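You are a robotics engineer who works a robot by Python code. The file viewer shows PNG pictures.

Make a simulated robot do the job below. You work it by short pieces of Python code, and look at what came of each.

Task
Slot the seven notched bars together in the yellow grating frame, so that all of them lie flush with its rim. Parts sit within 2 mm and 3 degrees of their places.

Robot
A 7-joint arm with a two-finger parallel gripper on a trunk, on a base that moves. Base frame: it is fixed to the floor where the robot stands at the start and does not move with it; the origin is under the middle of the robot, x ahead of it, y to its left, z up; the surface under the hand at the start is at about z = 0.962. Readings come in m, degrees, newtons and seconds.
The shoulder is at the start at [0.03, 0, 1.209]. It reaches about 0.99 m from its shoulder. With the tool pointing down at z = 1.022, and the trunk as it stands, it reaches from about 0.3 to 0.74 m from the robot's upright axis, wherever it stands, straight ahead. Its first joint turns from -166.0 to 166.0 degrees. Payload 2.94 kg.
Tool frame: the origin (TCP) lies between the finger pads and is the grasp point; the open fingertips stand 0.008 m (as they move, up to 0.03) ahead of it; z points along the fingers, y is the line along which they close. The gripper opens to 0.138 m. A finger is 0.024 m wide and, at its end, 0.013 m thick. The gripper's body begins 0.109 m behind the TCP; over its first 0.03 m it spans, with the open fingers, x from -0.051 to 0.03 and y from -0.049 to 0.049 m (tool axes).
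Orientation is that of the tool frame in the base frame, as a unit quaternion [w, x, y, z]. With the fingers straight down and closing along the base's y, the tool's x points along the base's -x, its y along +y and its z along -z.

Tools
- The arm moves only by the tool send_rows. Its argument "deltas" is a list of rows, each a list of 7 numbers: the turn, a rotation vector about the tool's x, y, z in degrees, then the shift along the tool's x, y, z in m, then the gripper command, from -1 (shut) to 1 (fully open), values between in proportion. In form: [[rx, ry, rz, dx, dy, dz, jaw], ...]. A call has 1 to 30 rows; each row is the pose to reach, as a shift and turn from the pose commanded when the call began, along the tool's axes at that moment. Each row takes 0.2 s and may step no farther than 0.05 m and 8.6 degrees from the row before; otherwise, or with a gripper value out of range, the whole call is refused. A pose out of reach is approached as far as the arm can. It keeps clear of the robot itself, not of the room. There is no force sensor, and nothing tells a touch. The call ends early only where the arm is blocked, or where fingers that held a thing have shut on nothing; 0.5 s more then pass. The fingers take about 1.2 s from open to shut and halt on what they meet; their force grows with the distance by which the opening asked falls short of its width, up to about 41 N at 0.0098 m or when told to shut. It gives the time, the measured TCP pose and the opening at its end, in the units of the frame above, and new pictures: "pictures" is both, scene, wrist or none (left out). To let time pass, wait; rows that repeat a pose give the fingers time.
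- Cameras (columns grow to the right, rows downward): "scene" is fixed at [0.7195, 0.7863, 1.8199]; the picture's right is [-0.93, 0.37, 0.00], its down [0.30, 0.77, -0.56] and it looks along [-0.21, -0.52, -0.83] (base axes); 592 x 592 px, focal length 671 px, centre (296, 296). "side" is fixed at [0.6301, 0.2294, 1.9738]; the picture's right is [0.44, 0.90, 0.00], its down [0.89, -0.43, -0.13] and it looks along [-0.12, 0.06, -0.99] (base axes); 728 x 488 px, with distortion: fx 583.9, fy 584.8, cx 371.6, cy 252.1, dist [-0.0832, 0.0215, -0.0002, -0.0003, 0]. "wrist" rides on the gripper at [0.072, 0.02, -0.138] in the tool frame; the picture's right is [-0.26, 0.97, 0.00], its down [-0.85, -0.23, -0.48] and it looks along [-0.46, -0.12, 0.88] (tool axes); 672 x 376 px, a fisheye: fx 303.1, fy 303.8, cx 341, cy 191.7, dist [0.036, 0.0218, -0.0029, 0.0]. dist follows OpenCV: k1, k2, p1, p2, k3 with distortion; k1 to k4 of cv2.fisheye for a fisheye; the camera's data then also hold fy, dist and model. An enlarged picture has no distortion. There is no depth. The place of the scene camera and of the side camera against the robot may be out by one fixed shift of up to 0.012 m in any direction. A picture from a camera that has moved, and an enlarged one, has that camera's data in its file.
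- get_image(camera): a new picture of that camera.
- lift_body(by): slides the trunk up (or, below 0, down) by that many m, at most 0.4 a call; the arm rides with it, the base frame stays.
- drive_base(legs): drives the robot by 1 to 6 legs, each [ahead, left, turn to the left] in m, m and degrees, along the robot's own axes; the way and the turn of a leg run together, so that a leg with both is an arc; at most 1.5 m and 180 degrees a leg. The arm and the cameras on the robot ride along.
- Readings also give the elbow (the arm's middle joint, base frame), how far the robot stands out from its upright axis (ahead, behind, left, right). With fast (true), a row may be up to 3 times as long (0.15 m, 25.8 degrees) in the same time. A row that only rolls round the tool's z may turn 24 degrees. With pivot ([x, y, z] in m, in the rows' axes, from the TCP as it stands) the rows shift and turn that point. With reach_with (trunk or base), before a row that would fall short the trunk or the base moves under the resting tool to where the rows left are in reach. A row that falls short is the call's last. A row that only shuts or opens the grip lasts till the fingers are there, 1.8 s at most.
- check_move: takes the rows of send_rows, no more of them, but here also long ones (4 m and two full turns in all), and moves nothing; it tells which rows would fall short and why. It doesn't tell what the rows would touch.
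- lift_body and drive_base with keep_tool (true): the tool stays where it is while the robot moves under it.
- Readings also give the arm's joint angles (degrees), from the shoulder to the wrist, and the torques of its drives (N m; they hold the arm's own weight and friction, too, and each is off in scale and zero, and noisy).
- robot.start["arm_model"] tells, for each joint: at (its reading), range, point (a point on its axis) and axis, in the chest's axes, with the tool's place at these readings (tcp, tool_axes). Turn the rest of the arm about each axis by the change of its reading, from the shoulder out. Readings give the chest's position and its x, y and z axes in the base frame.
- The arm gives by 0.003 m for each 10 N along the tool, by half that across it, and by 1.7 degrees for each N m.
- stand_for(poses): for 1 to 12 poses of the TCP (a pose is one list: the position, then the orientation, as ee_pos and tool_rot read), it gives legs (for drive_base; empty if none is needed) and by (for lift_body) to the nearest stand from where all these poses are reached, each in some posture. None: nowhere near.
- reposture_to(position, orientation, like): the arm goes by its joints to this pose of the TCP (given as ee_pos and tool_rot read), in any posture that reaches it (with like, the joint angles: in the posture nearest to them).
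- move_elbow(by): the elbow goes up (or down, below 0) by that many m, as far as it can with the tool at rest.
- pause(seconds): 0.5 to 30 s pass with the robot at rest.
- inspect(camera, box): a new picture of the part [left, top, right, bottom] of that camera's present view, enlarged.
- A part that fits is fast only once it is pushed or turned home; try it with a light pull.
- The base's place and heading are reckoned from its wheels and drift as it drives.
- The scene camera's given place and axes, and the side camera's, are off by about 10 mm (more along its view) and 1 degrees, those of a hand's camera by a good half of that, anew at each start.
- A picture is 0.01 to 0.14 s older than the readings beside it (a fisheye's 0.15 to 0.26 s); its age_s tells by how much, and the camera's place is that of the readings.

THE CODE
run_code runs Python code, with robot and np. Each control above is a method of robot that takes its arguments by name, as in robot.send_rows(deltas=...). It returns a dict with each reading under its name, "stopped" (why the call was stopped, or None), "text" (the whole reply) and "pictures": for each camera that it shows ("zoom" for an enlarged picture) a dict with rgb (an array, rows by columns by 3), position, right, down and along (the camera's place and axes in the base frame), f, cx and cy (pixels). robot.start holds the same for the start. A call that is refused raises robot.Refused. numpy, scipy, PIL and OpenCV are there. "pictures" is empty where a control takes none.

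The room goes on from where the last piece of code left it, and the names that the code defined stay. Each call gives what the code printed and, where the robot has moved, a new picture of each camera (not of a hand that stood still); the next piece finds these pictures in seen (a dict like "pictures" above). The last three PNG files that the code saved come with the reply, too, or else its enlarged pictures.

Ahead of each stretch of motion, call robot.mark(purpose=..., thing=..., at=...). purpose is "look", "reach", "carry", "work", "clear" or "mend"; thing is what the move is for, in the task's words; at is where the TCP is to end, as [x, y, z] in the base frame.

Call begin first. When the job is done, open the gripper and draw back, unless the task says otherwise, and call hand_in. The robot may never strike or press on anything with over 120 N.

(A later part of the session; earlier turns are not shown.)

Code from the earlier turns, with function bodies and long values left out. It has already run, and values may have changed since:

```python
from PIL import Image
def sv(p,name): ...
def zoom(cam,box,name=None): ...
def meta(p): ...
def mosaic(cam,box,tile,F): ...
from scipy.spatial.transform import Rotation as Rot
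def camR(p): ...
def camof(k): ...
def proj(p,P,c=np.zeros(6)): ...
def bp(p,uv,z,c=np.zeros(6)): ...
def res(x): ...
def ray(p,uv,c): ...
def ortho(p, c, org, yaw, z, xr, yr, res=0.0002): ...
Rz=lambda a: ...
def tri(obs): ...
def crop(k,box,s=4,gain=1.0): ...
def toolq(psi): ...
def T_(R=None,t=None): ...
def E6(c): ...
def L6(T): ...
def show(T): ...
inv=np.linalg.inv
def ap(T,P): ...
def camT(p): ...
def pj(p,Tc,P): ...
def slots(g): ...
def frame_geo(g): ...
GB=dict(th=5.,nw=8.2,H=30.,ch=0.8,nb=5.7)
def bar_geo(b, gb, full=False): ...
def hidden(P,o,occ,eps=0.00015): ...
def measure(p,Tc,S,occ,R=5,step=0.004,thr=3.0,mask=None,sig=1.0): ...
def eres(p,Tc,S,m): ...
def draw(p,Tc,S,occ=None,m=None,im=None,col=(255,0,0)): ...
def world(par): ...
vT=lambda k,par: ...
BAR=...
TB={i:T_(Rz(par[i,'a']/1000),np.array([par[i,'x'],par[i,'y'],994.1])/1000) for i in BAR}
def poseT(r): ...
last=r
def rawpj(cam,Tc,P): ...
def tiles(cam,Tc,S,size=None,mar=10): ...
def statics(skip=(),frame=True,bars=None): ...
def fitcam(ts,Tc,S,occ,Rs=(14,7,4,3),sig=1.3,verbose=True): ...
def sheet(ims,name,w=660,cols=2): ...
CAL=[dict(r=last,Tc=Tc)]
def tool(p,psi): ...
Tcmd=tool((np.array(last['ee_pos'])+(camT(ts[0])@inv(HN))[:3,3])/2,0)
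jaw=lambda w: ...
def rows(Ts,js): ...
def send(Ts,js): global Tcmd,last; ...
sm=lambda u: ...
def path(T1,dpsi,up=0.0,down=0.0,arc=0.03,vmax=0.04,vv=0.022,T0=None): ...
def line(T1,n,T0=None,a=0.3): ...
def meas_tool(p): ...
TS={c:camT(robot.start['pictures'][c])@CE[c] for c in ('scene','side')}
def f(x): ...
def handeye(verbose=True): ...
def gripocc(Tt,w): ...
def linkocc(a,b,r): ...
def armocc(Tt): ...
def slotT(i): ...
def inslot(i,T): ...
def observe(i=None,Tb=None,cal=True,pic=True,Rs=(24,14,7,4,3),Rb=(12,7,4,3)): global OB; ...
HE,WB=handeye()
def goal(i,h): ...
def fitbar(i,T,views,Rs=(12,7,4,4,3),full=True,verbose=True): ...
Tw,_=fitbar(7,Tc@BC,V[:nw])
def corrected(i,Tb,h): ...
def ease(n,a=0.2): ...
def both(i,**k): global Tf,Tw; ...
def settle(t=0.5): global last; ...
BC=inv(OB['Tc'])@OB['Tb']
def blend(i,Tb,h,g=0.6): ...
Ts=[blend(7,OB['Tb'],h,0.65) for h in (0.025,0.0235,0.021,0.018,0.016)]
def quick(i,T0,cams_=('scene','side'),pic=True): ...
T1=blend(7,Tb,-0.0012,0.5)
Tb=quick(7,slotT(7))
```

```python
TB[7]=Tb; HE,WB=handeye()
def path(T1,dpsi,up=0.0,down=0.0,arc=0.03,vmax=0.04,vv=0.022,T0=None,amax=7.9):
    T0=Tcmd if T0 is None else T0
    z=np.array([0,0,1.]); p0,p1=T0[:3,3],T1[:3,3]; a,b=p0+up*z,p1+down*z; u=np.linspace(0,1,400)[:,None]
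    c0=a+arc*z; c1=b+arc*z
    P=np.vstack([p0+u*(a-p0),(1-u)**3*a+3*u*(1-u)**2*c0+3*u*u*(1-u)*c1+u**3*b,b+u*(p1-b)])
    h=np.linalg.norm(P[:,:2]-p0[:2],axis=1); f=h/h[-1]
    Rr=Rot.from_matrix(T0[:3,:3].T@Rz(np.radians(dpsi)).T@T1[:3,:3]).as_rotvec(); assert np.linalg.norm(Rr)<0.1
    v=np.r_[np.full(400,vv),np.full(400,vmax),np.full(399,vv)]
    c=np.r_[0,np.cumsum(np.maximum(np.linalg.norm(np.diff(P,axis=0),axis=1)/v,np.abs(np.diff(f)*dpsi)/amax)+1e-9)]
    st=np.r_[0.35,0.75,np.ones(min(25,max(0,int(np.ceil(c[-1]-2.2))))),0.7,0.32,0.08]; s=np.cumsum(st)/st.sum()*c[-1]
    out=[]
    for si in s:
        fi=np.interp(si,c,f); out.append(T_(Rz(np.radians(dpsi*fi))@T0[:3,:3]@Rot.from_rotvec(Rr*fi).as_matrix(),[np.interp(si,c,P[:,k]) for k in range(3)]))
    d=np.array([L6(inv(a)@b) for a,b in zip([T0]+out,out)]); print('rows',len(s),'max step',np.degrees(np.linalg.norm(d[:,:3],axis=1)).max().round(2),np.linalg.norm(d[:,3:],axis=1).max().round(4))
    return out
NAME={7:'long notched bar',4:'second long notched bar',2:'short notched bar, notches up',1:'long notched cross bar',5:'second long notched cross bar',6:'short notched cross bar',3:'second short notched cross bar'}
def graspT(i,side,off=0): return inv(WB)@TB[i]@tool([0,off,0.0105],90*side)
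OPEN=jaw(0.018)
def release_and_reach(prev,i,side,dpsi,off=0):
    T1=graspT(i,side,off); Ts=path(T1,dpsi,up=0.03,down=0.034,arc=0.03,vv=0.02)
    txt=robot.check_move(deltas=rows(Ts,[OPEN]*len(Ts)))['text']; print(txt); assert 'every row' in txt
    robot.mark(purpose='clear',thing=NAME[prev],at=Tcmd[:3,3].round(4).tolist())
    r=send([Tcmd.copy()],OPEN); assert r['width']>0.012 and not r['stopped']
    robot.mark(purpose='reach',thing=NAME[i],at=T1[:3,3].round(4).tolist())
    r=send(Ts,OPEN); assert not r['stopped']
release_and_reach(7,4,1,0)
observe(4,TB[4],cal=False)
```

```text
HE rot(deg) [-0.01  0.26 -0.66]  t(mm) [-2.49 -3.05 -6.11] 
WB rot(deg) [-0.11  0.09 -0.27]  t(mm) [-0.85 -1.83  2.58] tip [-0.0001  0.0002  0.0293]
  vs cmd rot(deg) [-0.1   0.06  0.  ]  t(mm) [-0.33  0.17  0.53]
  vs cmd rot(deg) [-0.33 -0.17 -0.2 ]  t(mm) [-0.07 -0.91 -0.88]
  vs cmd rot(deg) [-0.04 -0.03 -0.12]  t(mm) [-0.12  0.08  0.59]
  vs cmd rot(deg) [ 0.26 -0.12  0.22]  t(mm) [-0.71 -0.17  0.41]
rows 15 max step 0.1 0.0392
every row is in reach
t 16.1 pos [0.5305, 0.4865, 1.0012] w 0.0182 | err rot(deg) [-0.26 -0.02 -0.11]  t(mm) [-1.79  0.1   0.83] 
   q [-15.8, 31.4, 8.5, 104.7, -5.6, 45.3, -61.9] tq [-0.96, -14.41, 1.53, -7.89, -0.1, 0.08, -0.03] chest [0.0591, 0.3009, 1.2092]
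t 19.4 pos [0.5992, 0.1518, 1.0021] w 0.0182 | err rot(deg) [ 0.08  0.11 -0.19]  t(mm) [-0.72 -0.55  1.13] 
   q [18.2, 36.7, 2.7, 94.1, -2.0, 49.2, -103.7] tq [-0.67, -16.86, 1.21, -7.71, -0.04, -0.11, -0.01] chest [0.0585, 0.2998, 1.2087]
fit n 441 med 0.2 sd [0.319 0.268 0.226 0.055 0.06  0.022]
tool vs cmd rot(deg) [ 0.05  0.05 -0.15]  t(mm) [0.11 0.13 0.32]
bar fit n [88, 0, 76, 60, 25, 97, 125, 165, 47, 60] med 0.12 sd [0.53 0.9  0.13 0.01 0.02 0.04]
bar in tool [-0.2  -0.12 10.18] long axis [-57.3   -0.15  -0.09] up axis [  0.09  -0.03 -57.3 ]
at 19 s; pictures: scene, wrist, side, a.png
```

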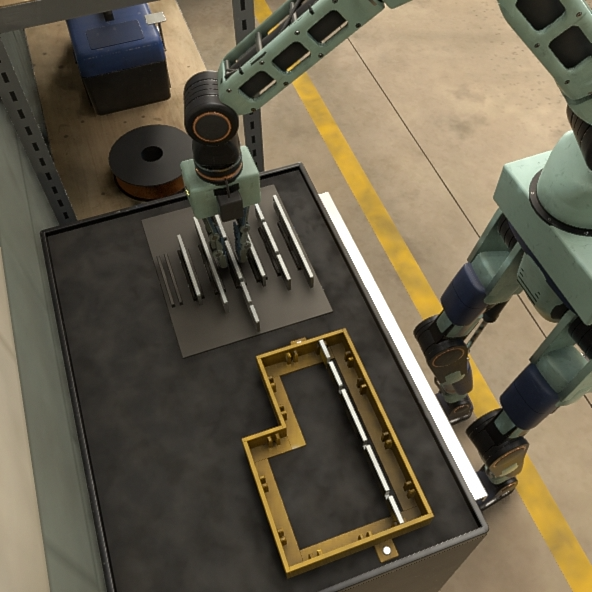

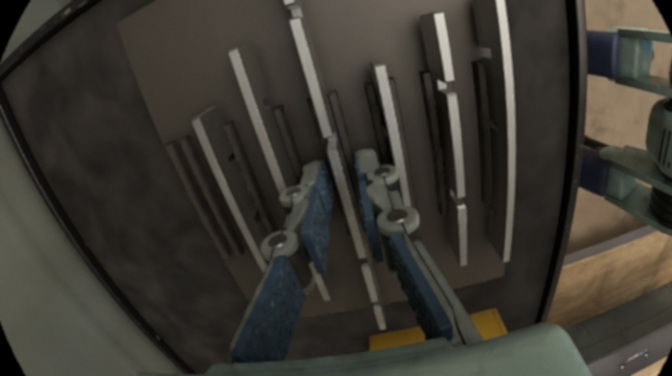

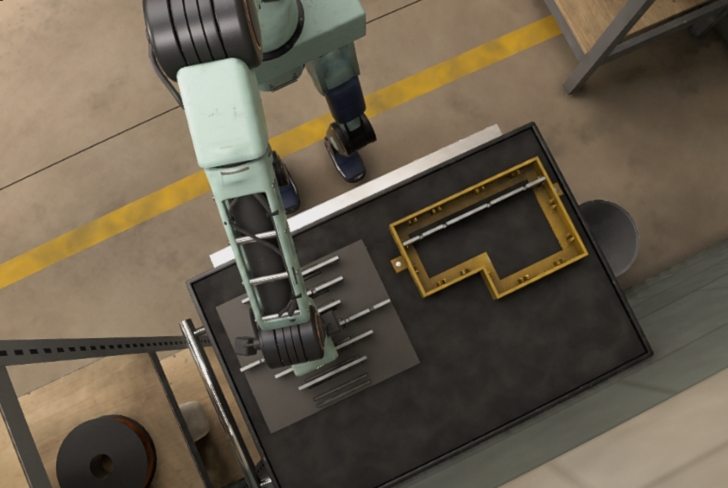

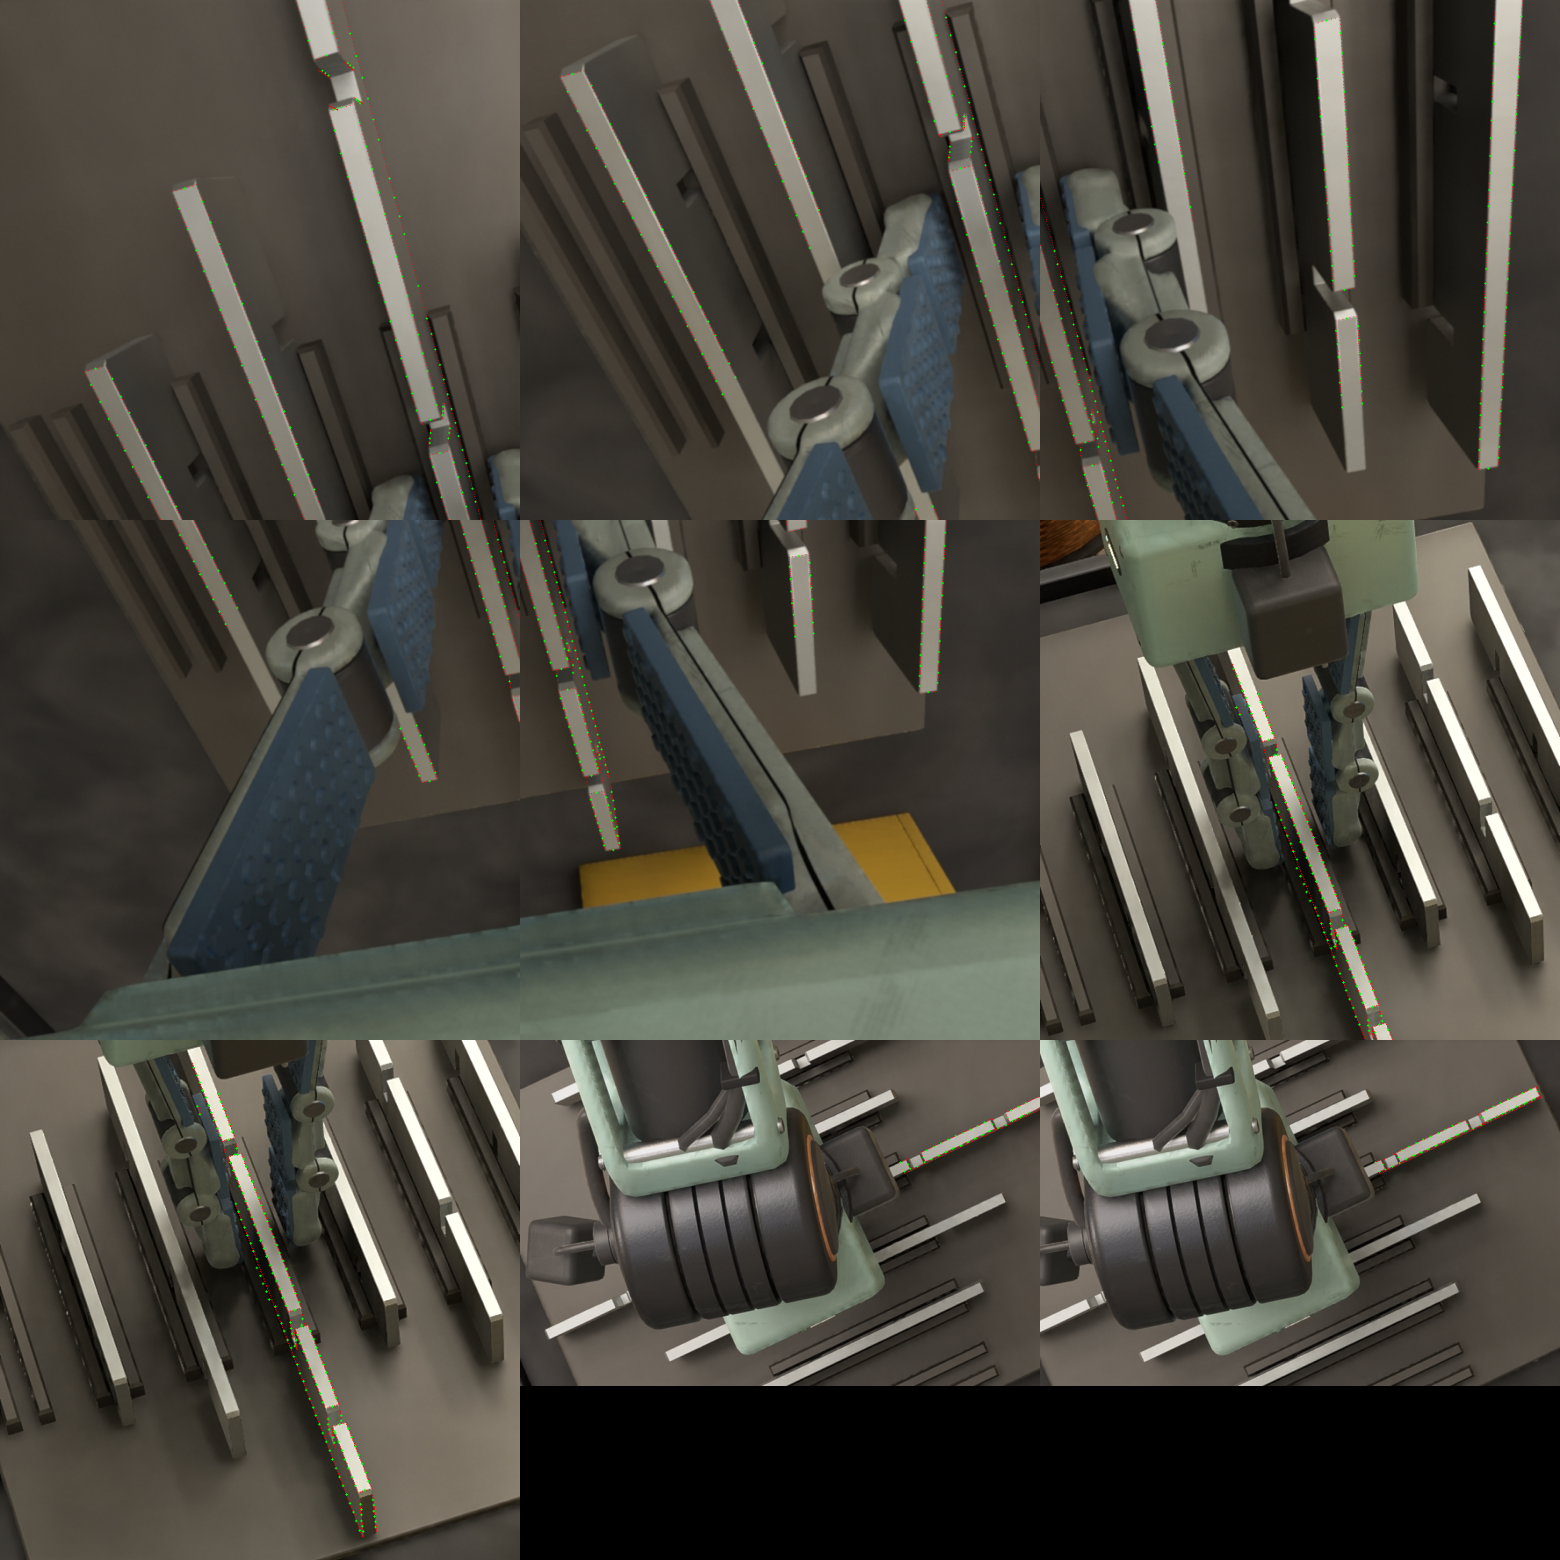

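```python
def grip(i):
    global BC
    r=send([Tcmd.copy()],-1); assert 0.002<r['width']<0.007
    observe(i,TB[i],cal=False,pic=False)
    BC=inv(OB['Tc'])@OB['Tb']
def carry(i,dpsi,h=0.034):
    Ts=path(goal(i,h),dpsi,up=0.04,down=0.010,arc=0.03,vmax=0.04,vv=0.02)
    txt=robot.check_move(deltas=rows(Ts,[-1]*len(Ts)))['text']; print(txt); assert 'every row' in txt
    robot.mark(purpose='carry',thing=NAME[i],at=goal(i,0)[:3,3].round(4).tolist())
    r=send(Ts,-1); assert not r['stopped']
    settle(); both(i)
grip(4); carry(4,-180)
```

```text
t 20.2 pos [0.5992, 0.1519, 1.002] w 0.0047 | err rot(deg) [ 0.08  0.11 -0.19]  t(mm) [-0.82 -0.55  1.23] 
   q [18.2, 36.7, 2.7, 94.1, -2.0, 49.2, -103.7] tq [-0.44, -16.42, 0.87, -7.97, -0.06, 0.05, -0.05] chest [0.0586, 0.2999, 1.2087]
fit n 447 med 0.2 sd [0.347 0.26  0.237 0.053 0.065 0.023]
tool vs cmd rot(deg) [ 0.11  0.09 -0.11]  t(mm) [0.15 0.4  1.15]
bar fit n [76, 0, 41, 5, 2, 30, 77, 116, 48, 60] med 0.21 sd [0.74 1.49 0.16 0.01 0.02 0.07]
bar in tool [-0.21  0.35  9.44] long axis [-57.3   -0.09  -0.17] up axis [  0.17  -0.51 -57.29]
rows 29 max step 7.63 0.0199
every row is in reach
t 26.5 pos [0.5744, 0.4849, 1.0355] w 0.0047 | err rot(deg) [ 0.14 -0.21  0.22]  t(mm) [ 0.49 -0.68  1.21] 
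   q [-42.3, 36.1, -29.8, 94.8, 21.3, 55.3, 96.1] tq [-0.86, -17.01, -2.67, -8.42, 0.09, 0.06, -0.01] chest [0.0595, 0.2999, 1.2093]
settled t 27.0 err rot(deg) [ 0.14 -0.21  0.22]  t(mm) [ 0.49 -0.88  1.11] tq [-0.45, -17.01, -2.53, -8.79, 0.01, -0.07, -0.08] w 0.0047
fit n 606 med 0.18 sd [0.199 0.442 0.202 0.109 0.051 0.02 ]
tool vs cmd rot(deg) [0.06 0.19 0.24]  t(mm) [-0.19 -0.18  0.82]
bar fit n [55, 82, 29, 0, 35, 36, 0, 75, 77, 70] med 0.28 sd [0.64 1.15 0.16 0.01 0.02 0.06]
bar in tool [-0.07  0.29  9.14] long axis [-57.3    0.03  -0.05] up axis [  0.05   0.59 -57.29]
slip rot(deg) [-0.13 -1.1   0.12]  t(mm) [ 0.05 -0.14  0.31]
all   bar 4 vs slot (frame axes): rot [ 0.31  1.16 -0.12] top mid [-0.25 -0.02 33.49] low ends [-0.58  0.14 34.23] [-1.15  0.15 32.75]
wrist bar 4 vs slot (frame axes): rot [ 0.3   1.14 -0.1 ] top mid [-0.21 -0.03 33.48] low ends [-0.56  0.12 34.19] [-1.06  0.13 32.79]
fixed bar 4 vs slot (frame axes): rot [-0.49  3.46 -0.04] top mid [-0.48 -0.24 33.96] low ends [-2.23 -0.5  32.86] [-2.36 -0.49 35.18]
at 27 s; pictures: scene, wrist, side, a.png
```

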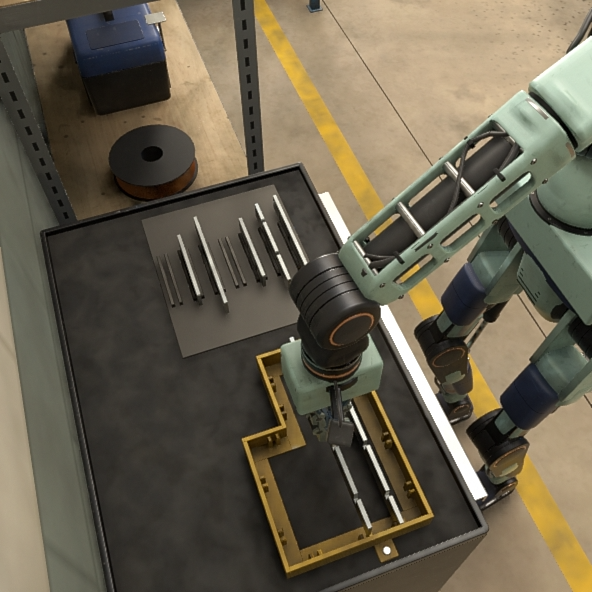

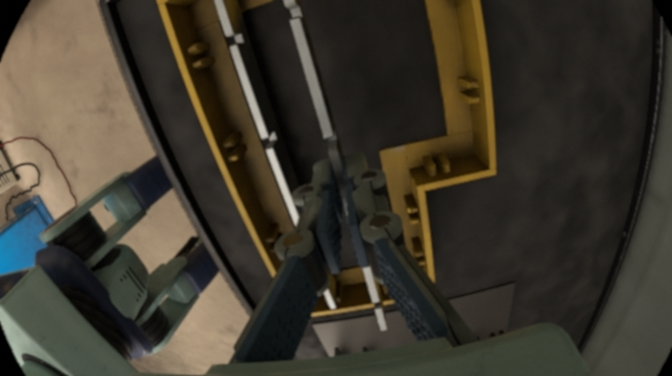

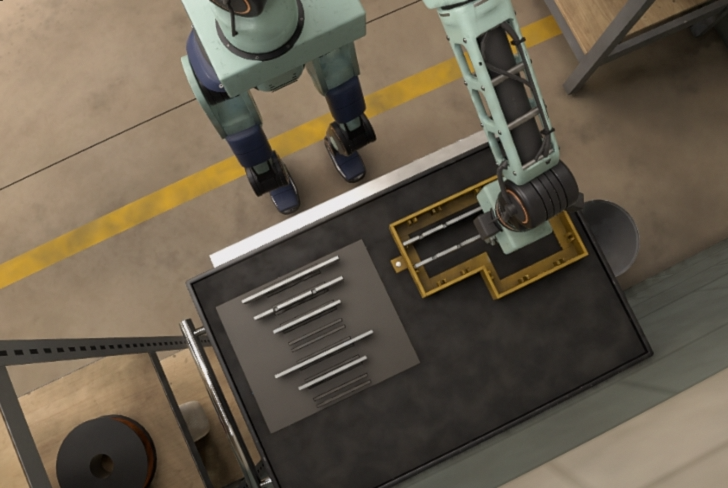

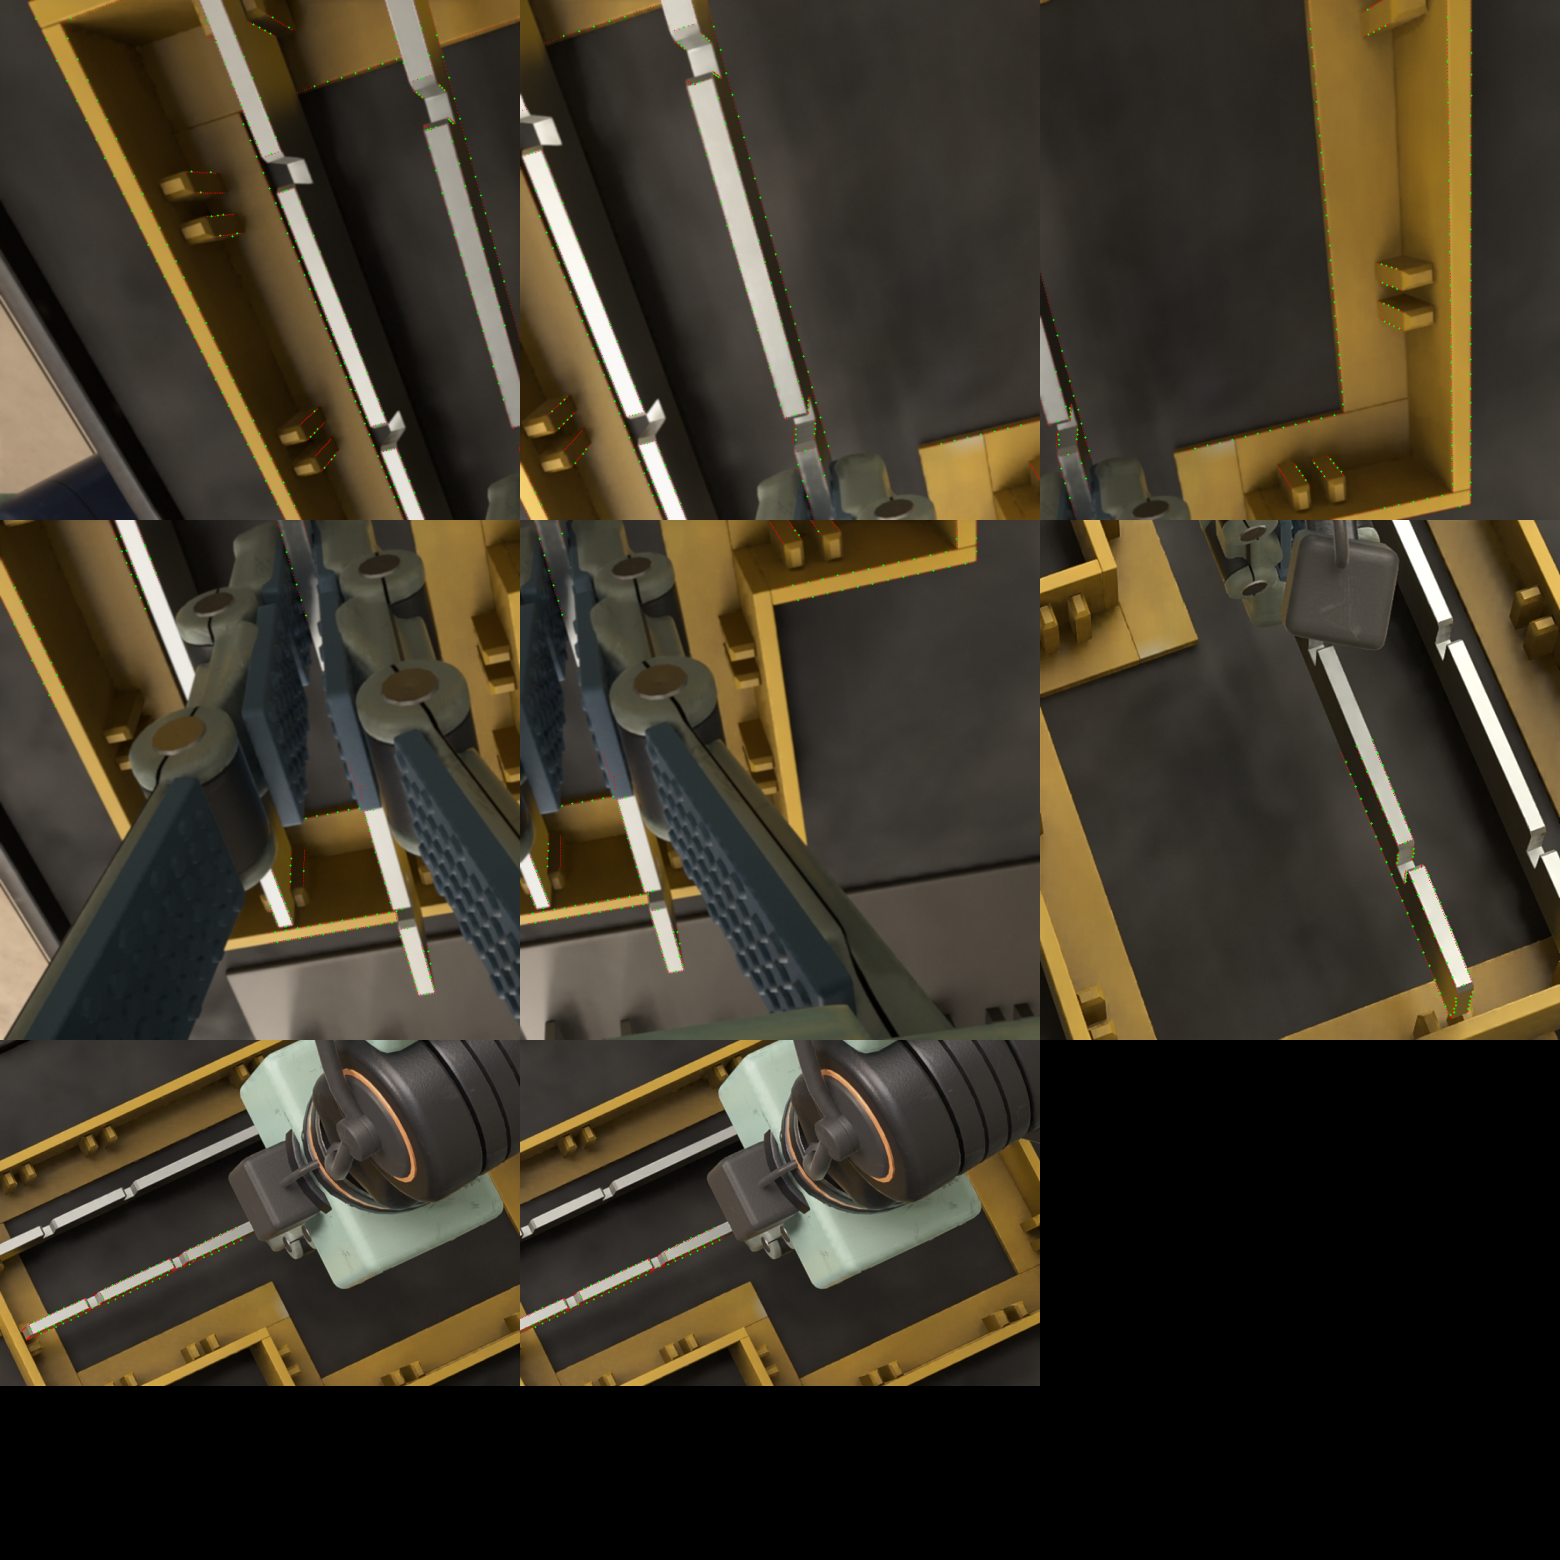

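```python
V=OB['views']; nw=len(OB['ts']); Sb,Bb=bar_geo(BAR[4],GB,True); S,occ=statics((4,))
p,Tv,o=V[-2]; a=draw(p,Tv,np.vstack([S,ap(Tw,Sb)]),o+[(Tw,Bb)])
p,Tv,o=V[-3]; b=draw(p,Tv,np.vstack([S,ap(Tw,Sb)]),o+[(Tw,Bb)])
Image.fromarray(np.hstack([crop(dict(rgb=a),[0,230,240,470],4),crop(dict(rgb=b),[352,352,592,592],4)])).save('a.png')
T,_=fitbar(4,Tw,V[nw:],Rs=(4,3,3)); inslot(4,T)
```

```text
bar fit n [0, 73, 77, 70] med 0.12 sd [7.42 1.81 0.74 0.03 0.14 0.25]
bar 4 vs slot (frame axes): rot [-0.21  0.98 -0.05] top mid [-0.48 -0.14 33.78] low ends [-0.89 -0.25 33.28] [-1.11 -0.25 34.29]
at 27 s; pictures: a.png
```

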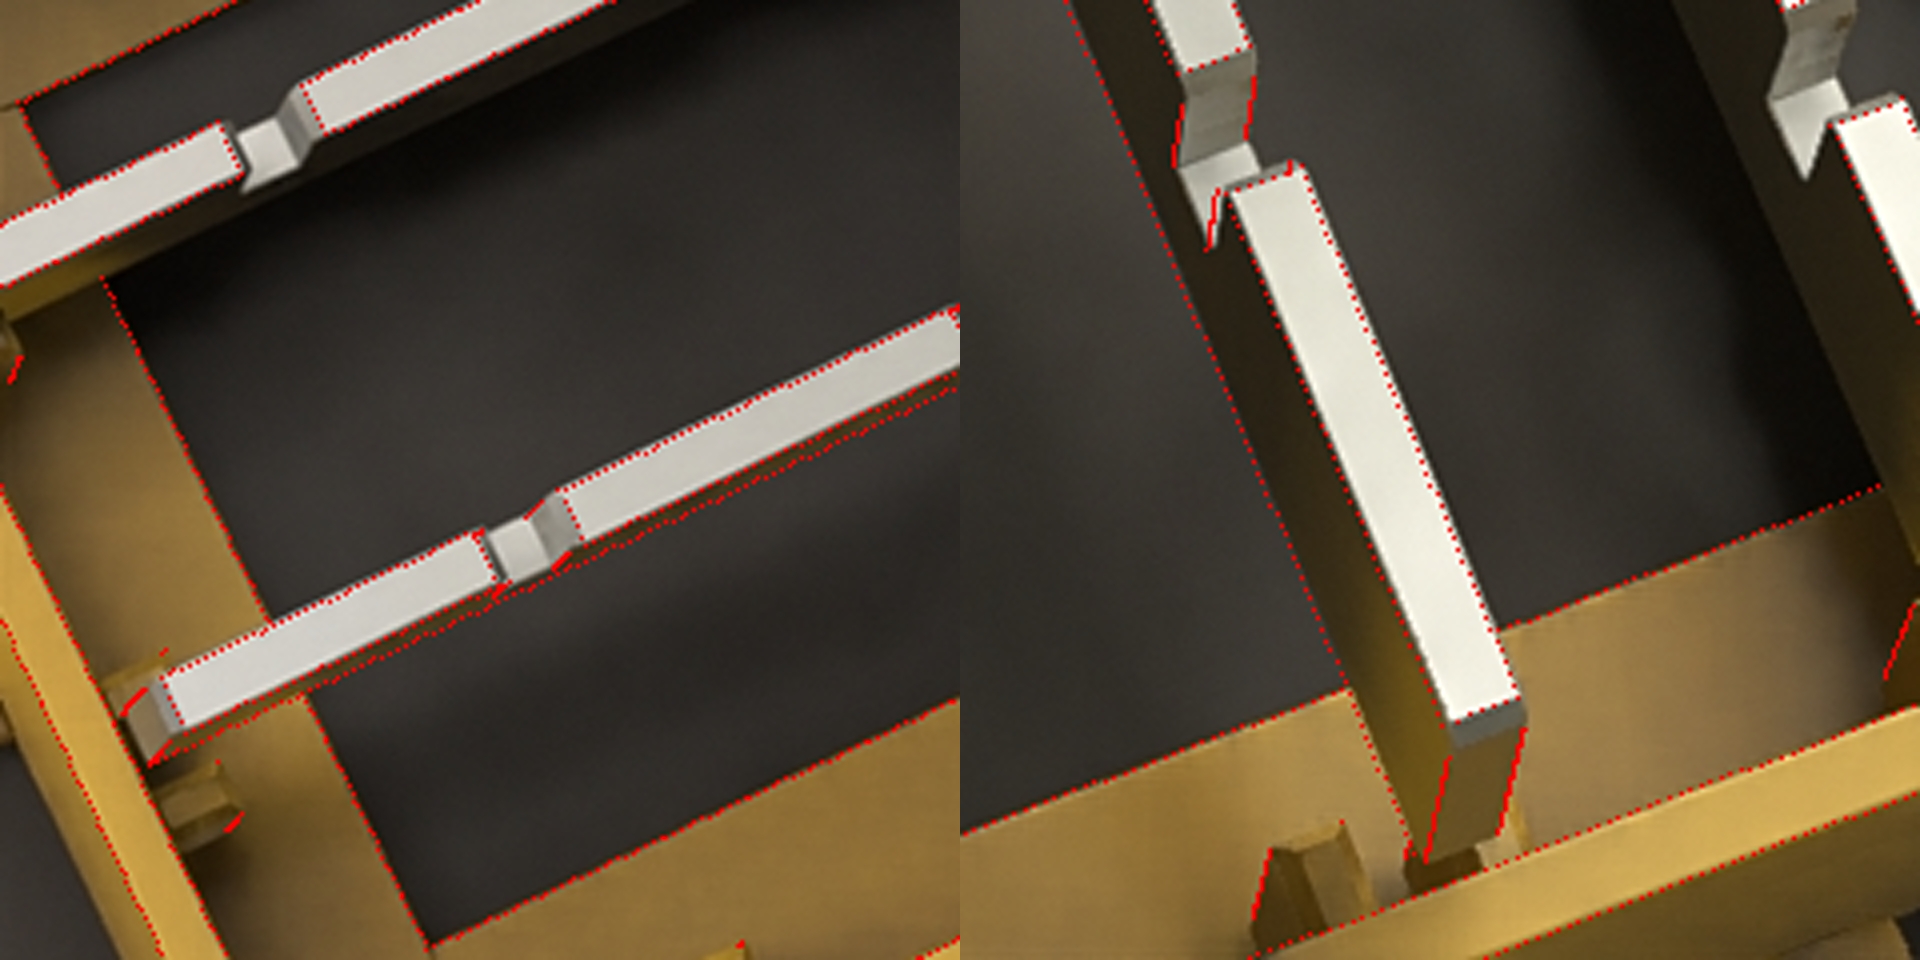

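```python
def blend(i,Tb,h,g=0.6,gr=1.0):
    St=slotT(i); h0=(Tb[:3,3]-St[:3,3])[2]; A=T_(t=[0,0,h0])@St
    e=L6(inv(A)@Tb); k=np.full(6,1-g); k[1]=1-gr
    return inv(WB)@T_(t=[0,0,h])@St@E6(e*k)@inv(Tb)@WB@Tcmd
def enter(i,Tb,hs=(0.032,0.030,0.027,0.024,0.021,0.018,0.016),g=0.7):
    global BC
    BC=inv(OB['Tc'])@Tb
    Ts=[blend(i,Tb,h,g*min(1,.6+.4*k),min(1,.6+.4*k)) for k,h in enumerate(hs)]
    send(Ts,-1)
    return quick(i,T_(t=[0,0,hs[-1]+0.0003])@slotT(i))
Tb=enter(4,OB['Tb'])
```

```text
t 28.6 pos [0.576, 0.4854, 1.0187] w 0.0047 | err rot(deg) [0.09 0.26 0.14]  t(mm) [0.94 0.89 0.53] 
   q [-42.3, 36.9, -29.2, 96.6, 22.1, 51.6, 95.4] tq [-0.36, -17.12, -2.45, -8.27, 0.02, -0.19, -0.04] chest [0.0596, 0.3, 1.2093]
bar fit n [0, 68, 79, 76] med 0.08 sd [7.08 1.93 0.78 0.03 0.13 0.28]
bar 4 vs slot (frame axes): rot [ 0.52  0.   -0.11] top mid [ 0.04  0.36 16.28] low ends [ 0.29  0.63 17.51] [-0.21  0.64 15.06]
at 29 s; pictures: scene, wrist, side, a.png
```

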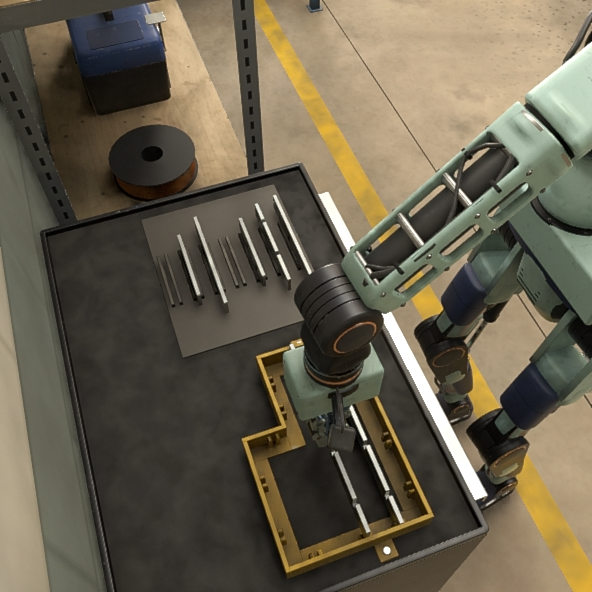

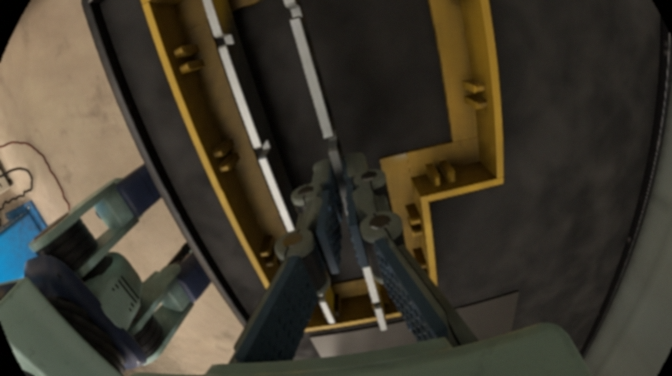

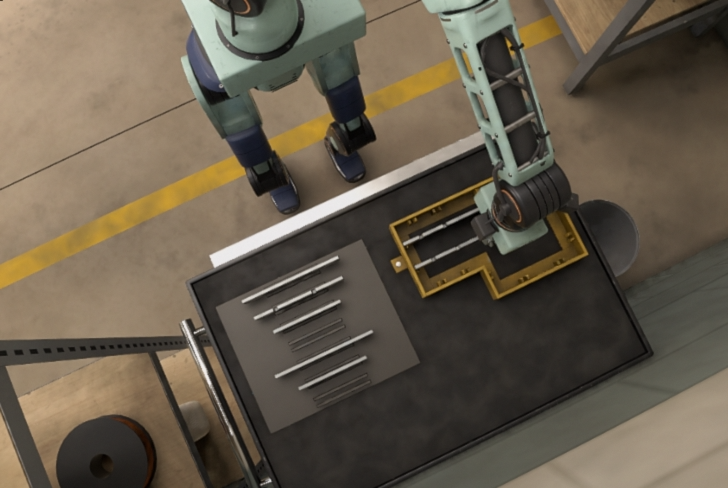

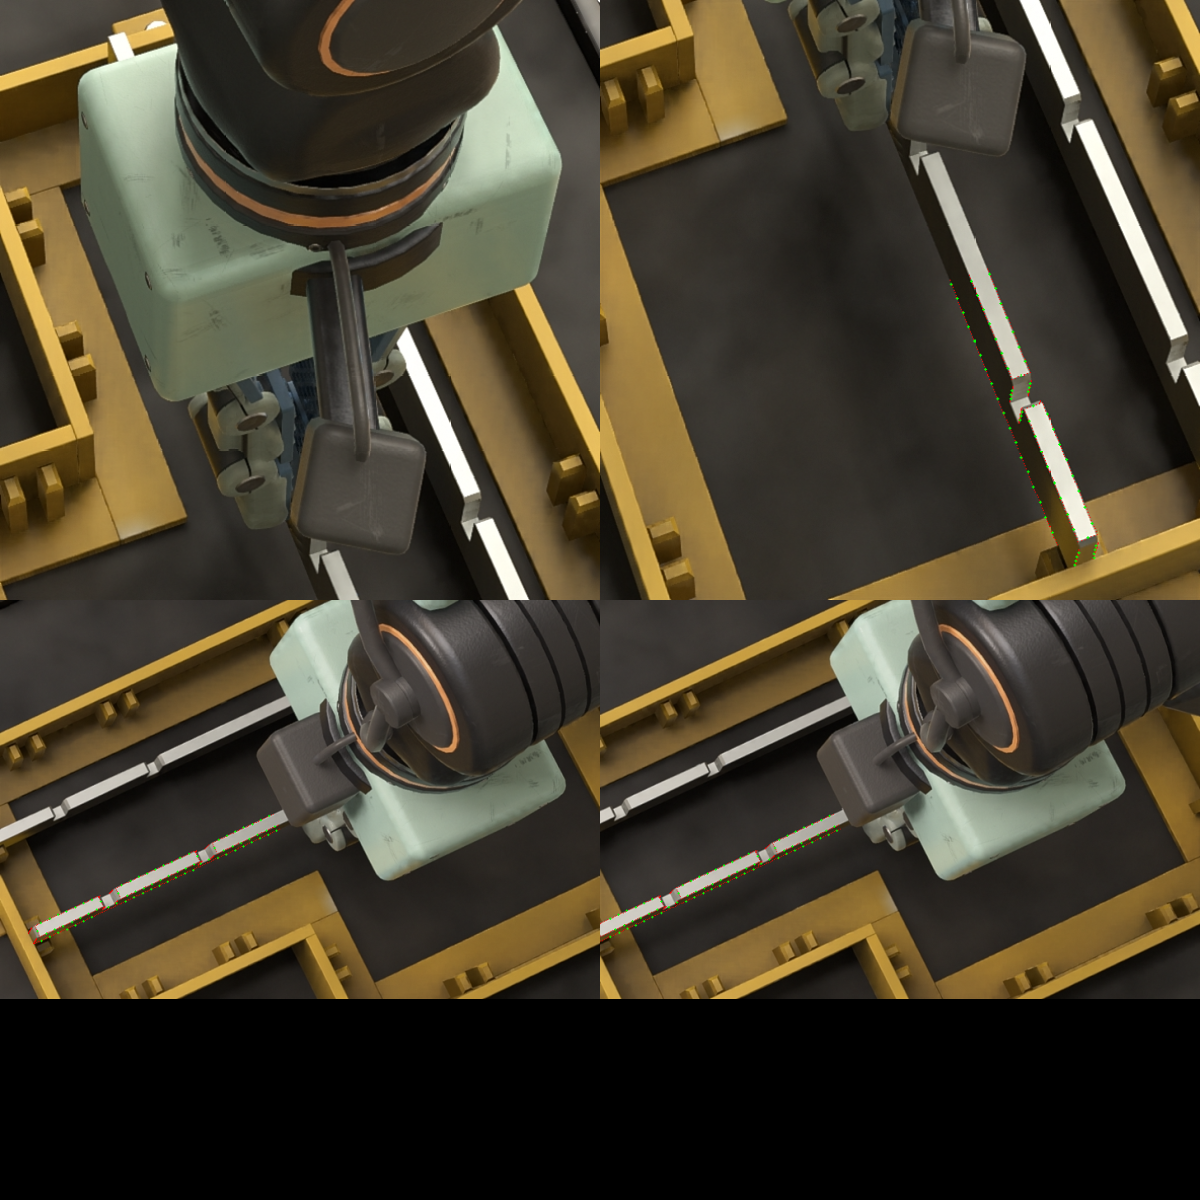

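```python
def seat(i,Tb,g=0.4,h=-0.0012,n=5):
    T1=blend(i,Tb,h,g,g)
    robot.mark(purpose='work',thing=NAME[i],at=T1[:3,3].round(4).tolist())
    send(line(T1,n),-1)
    return quick(i,slotT(i))
Tb=seat(4,Tb)
```

```text
t 29.7 pos [0.5752, 0.4855, 1.0018] w 0.0047 | err rot(deg) [-0.24  0.15  0.19]  t(mm) [ 1.1   0.09 -0.07] 
   q [-42.1, 38.4, -28.7, 97.1, 22.6, 49.5, 95.2] tq [-0.82, -14.93, -2.65, -8.08, -0.38, -0.15, 0.2] chest [0.0592, 0.2998, 1.2093]
bar fit n [0, 58, 78, 77] med 0.08 sd [8.69 2.11 0.99 0.03 0.16 0.29]
bar 4 vs slot (frame axes): rot [-0.   -0.33 -0.04] top mid [ 0.21 -0.07  0.15] low ends [ 0.48 -0.07  0.14] [ 0.29 -0.07  0.15]
at 30 s; pictures: scene, wrist, side, a.png
```

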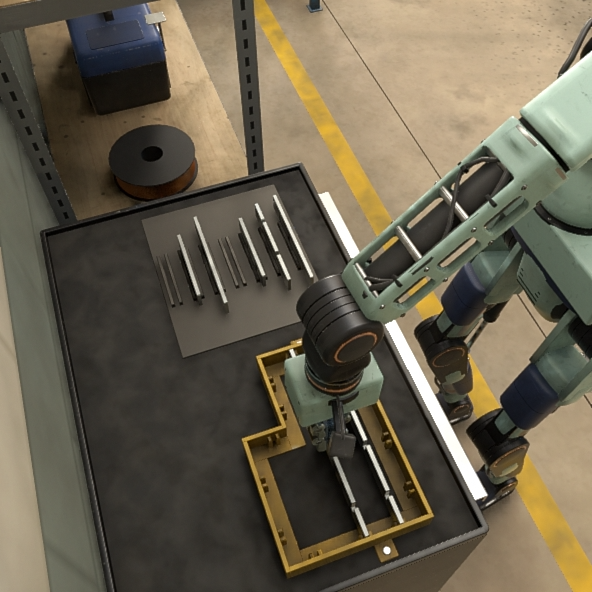

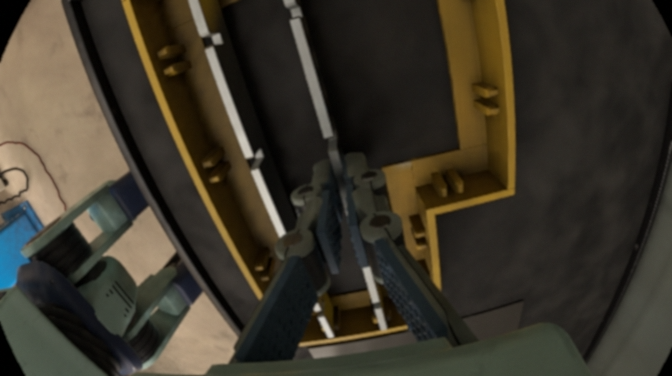

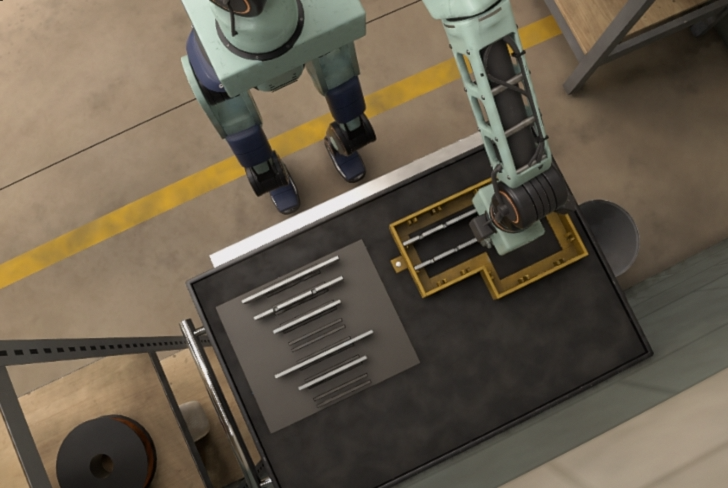

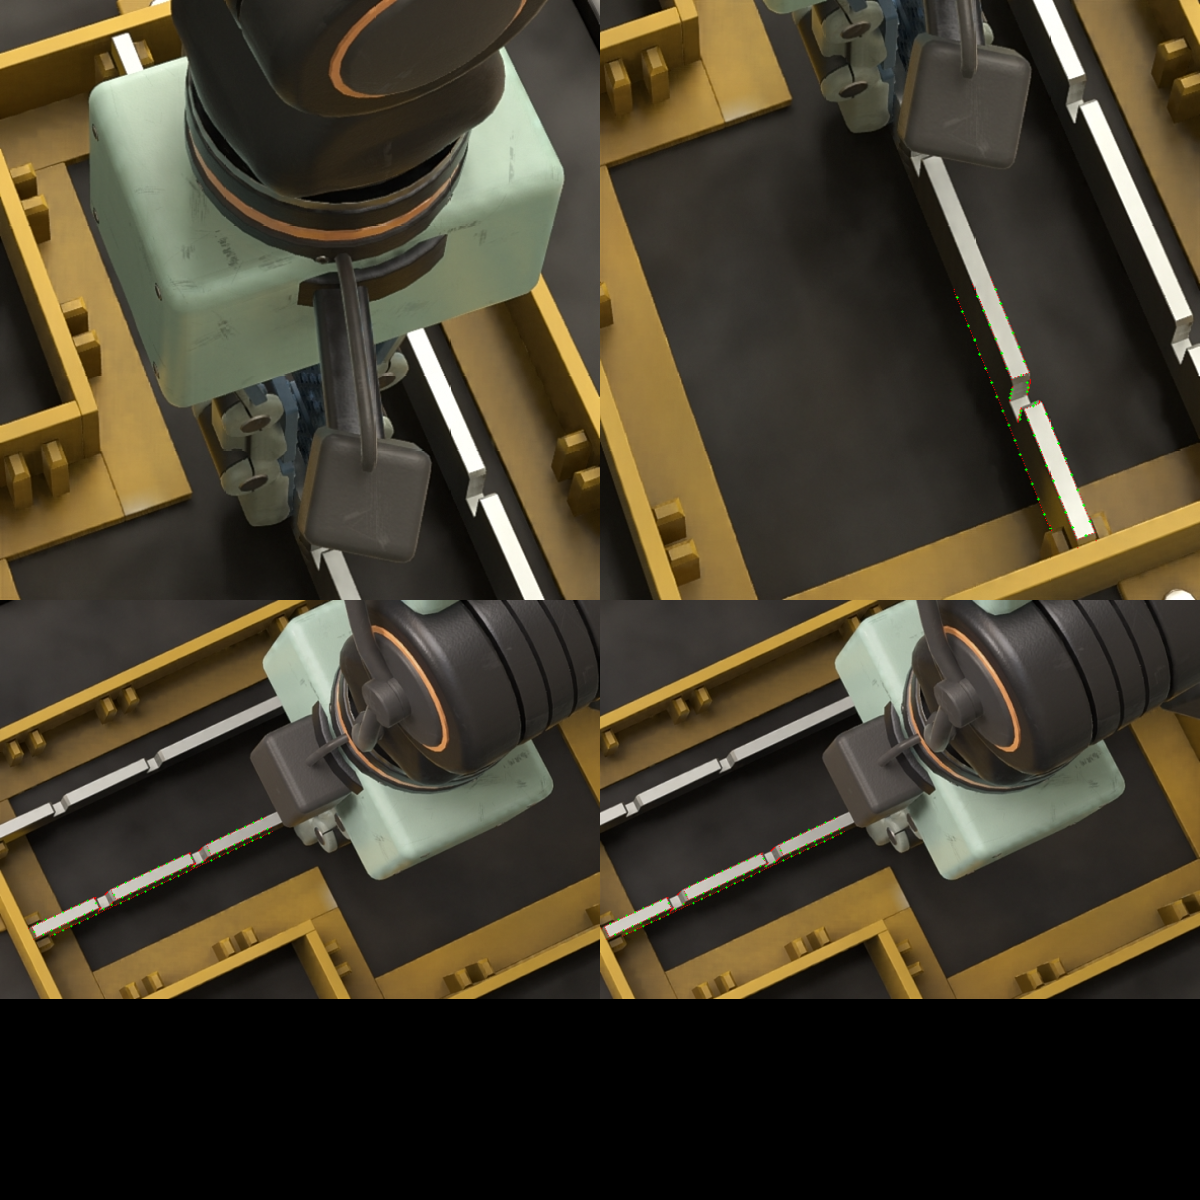

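```python
TB[4]=Tb; NC=BC[:3,0].copy(); HE,WB=handeye()
def grip(i):
    global BC
    r=send([Tcmd.copy()],-1); assert 0.002<r['width']<0.007
    observe(i,TB[i],cal=False,pic=False)
    BC=inv(OB['Tc'])@OB['Tb']
    n=BC[:3,:3].T@NC; n*=np.sign(n[0])      # the bar rights itself to the pads once off the tray
    BC=BC@E6(np.r_[np.cross([1,0,0],n),0,0,0]); print('to pads',np.degrees(np.cross([1,0,0],n)))
release_and_reach(4,2,-1,0)
observe(2,TB[2],cal=False,pic=False); Image.fromarray(OB['ts'][1]['rgb']).save('a.png')
```

```text
HE rot(deg) [ 0.07  0.23 -0.66]  t(mm) [-2.31 -2.6  -6.03] 
WB rot(deg) [-0.06  0.05 -0.27]  t(mm) [-0.27 -1.06  1.79] tip [-0.0003  0.0002  0.0293]
  vs cmd rot(deg) [-0.03  0.01 -0.02]  t(mm) [-0.24  0.62  0.49]
  vs cmd rot(deg) [-0.36 -0.2  -0.22]  t(mm) [-0.14 -0.99 -1.09]
  vs cmd rot(deg) [-0.07 -0.06 -0.13]  t(mm) [-0.14  0.02  0.38]
  vs cmd rot(deg) [ 0.23 -0.15  0.2 ]  t(mm) [-0.75 -0.24  0.44]
  vs cmd rot(deg) [0.1  0.04 0.22]  t(mm) [ 0.34 -0.21  0.88]
rows 15 max step 0.09 0.0387
every row is in reach
t 30.5 pos [0.5745, 0.4845, 1.0016] w 0.018 | err rot(deg) [-0.16  0.07 -0.3 ]  t(mm) [ 0.09 -0.6   0.12] 
   q [-42.0, 38.5, -28.6, 97.1, 22.5, 49.4, 94.8] tq [-0.7, -15.9, -2.37, -7.51, -0.03, -0.07, 0.0] chest [0.0593, 0.2998, 1.2093]
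t 33.9 pos [0.5304, 0.1531, 1.0026] w 0.018 | err rot(deg) [ 0.22  0.1  -0.01]  t(mm) [ 0.33 -0.25  0.84] 
   q [-7.9, 32.8, -33.2, 108.6, 24.6, 45.9, 52.6] tq [-0.21, -13.05, -1.84, -6.95, 0.12, -0.16, -0.1] chest [0.0592, 0.2998, 1.2089]
fit n 347 med 0.23 sd [0.391 0.339 0.306 0.068 0.087 0.039]
tool vs cmd rot(deg) [ 0.2   0.26 -0.03]  t(mm) [-0.13 -0.7   0.66]
bar fit n [68, 61, 0, 86, 89, 0, 80, 0] med 0.11 sd [0.72 1.23 0.23 0.01 0.03 0.07]
bar in tool [0.08 0.75 9.76] long axis [57.29  0.01  0.3 ] up axis [  0.3   -0.19 -57.29]
at 34 s; pictures: scene, wrist, side, a.png
```

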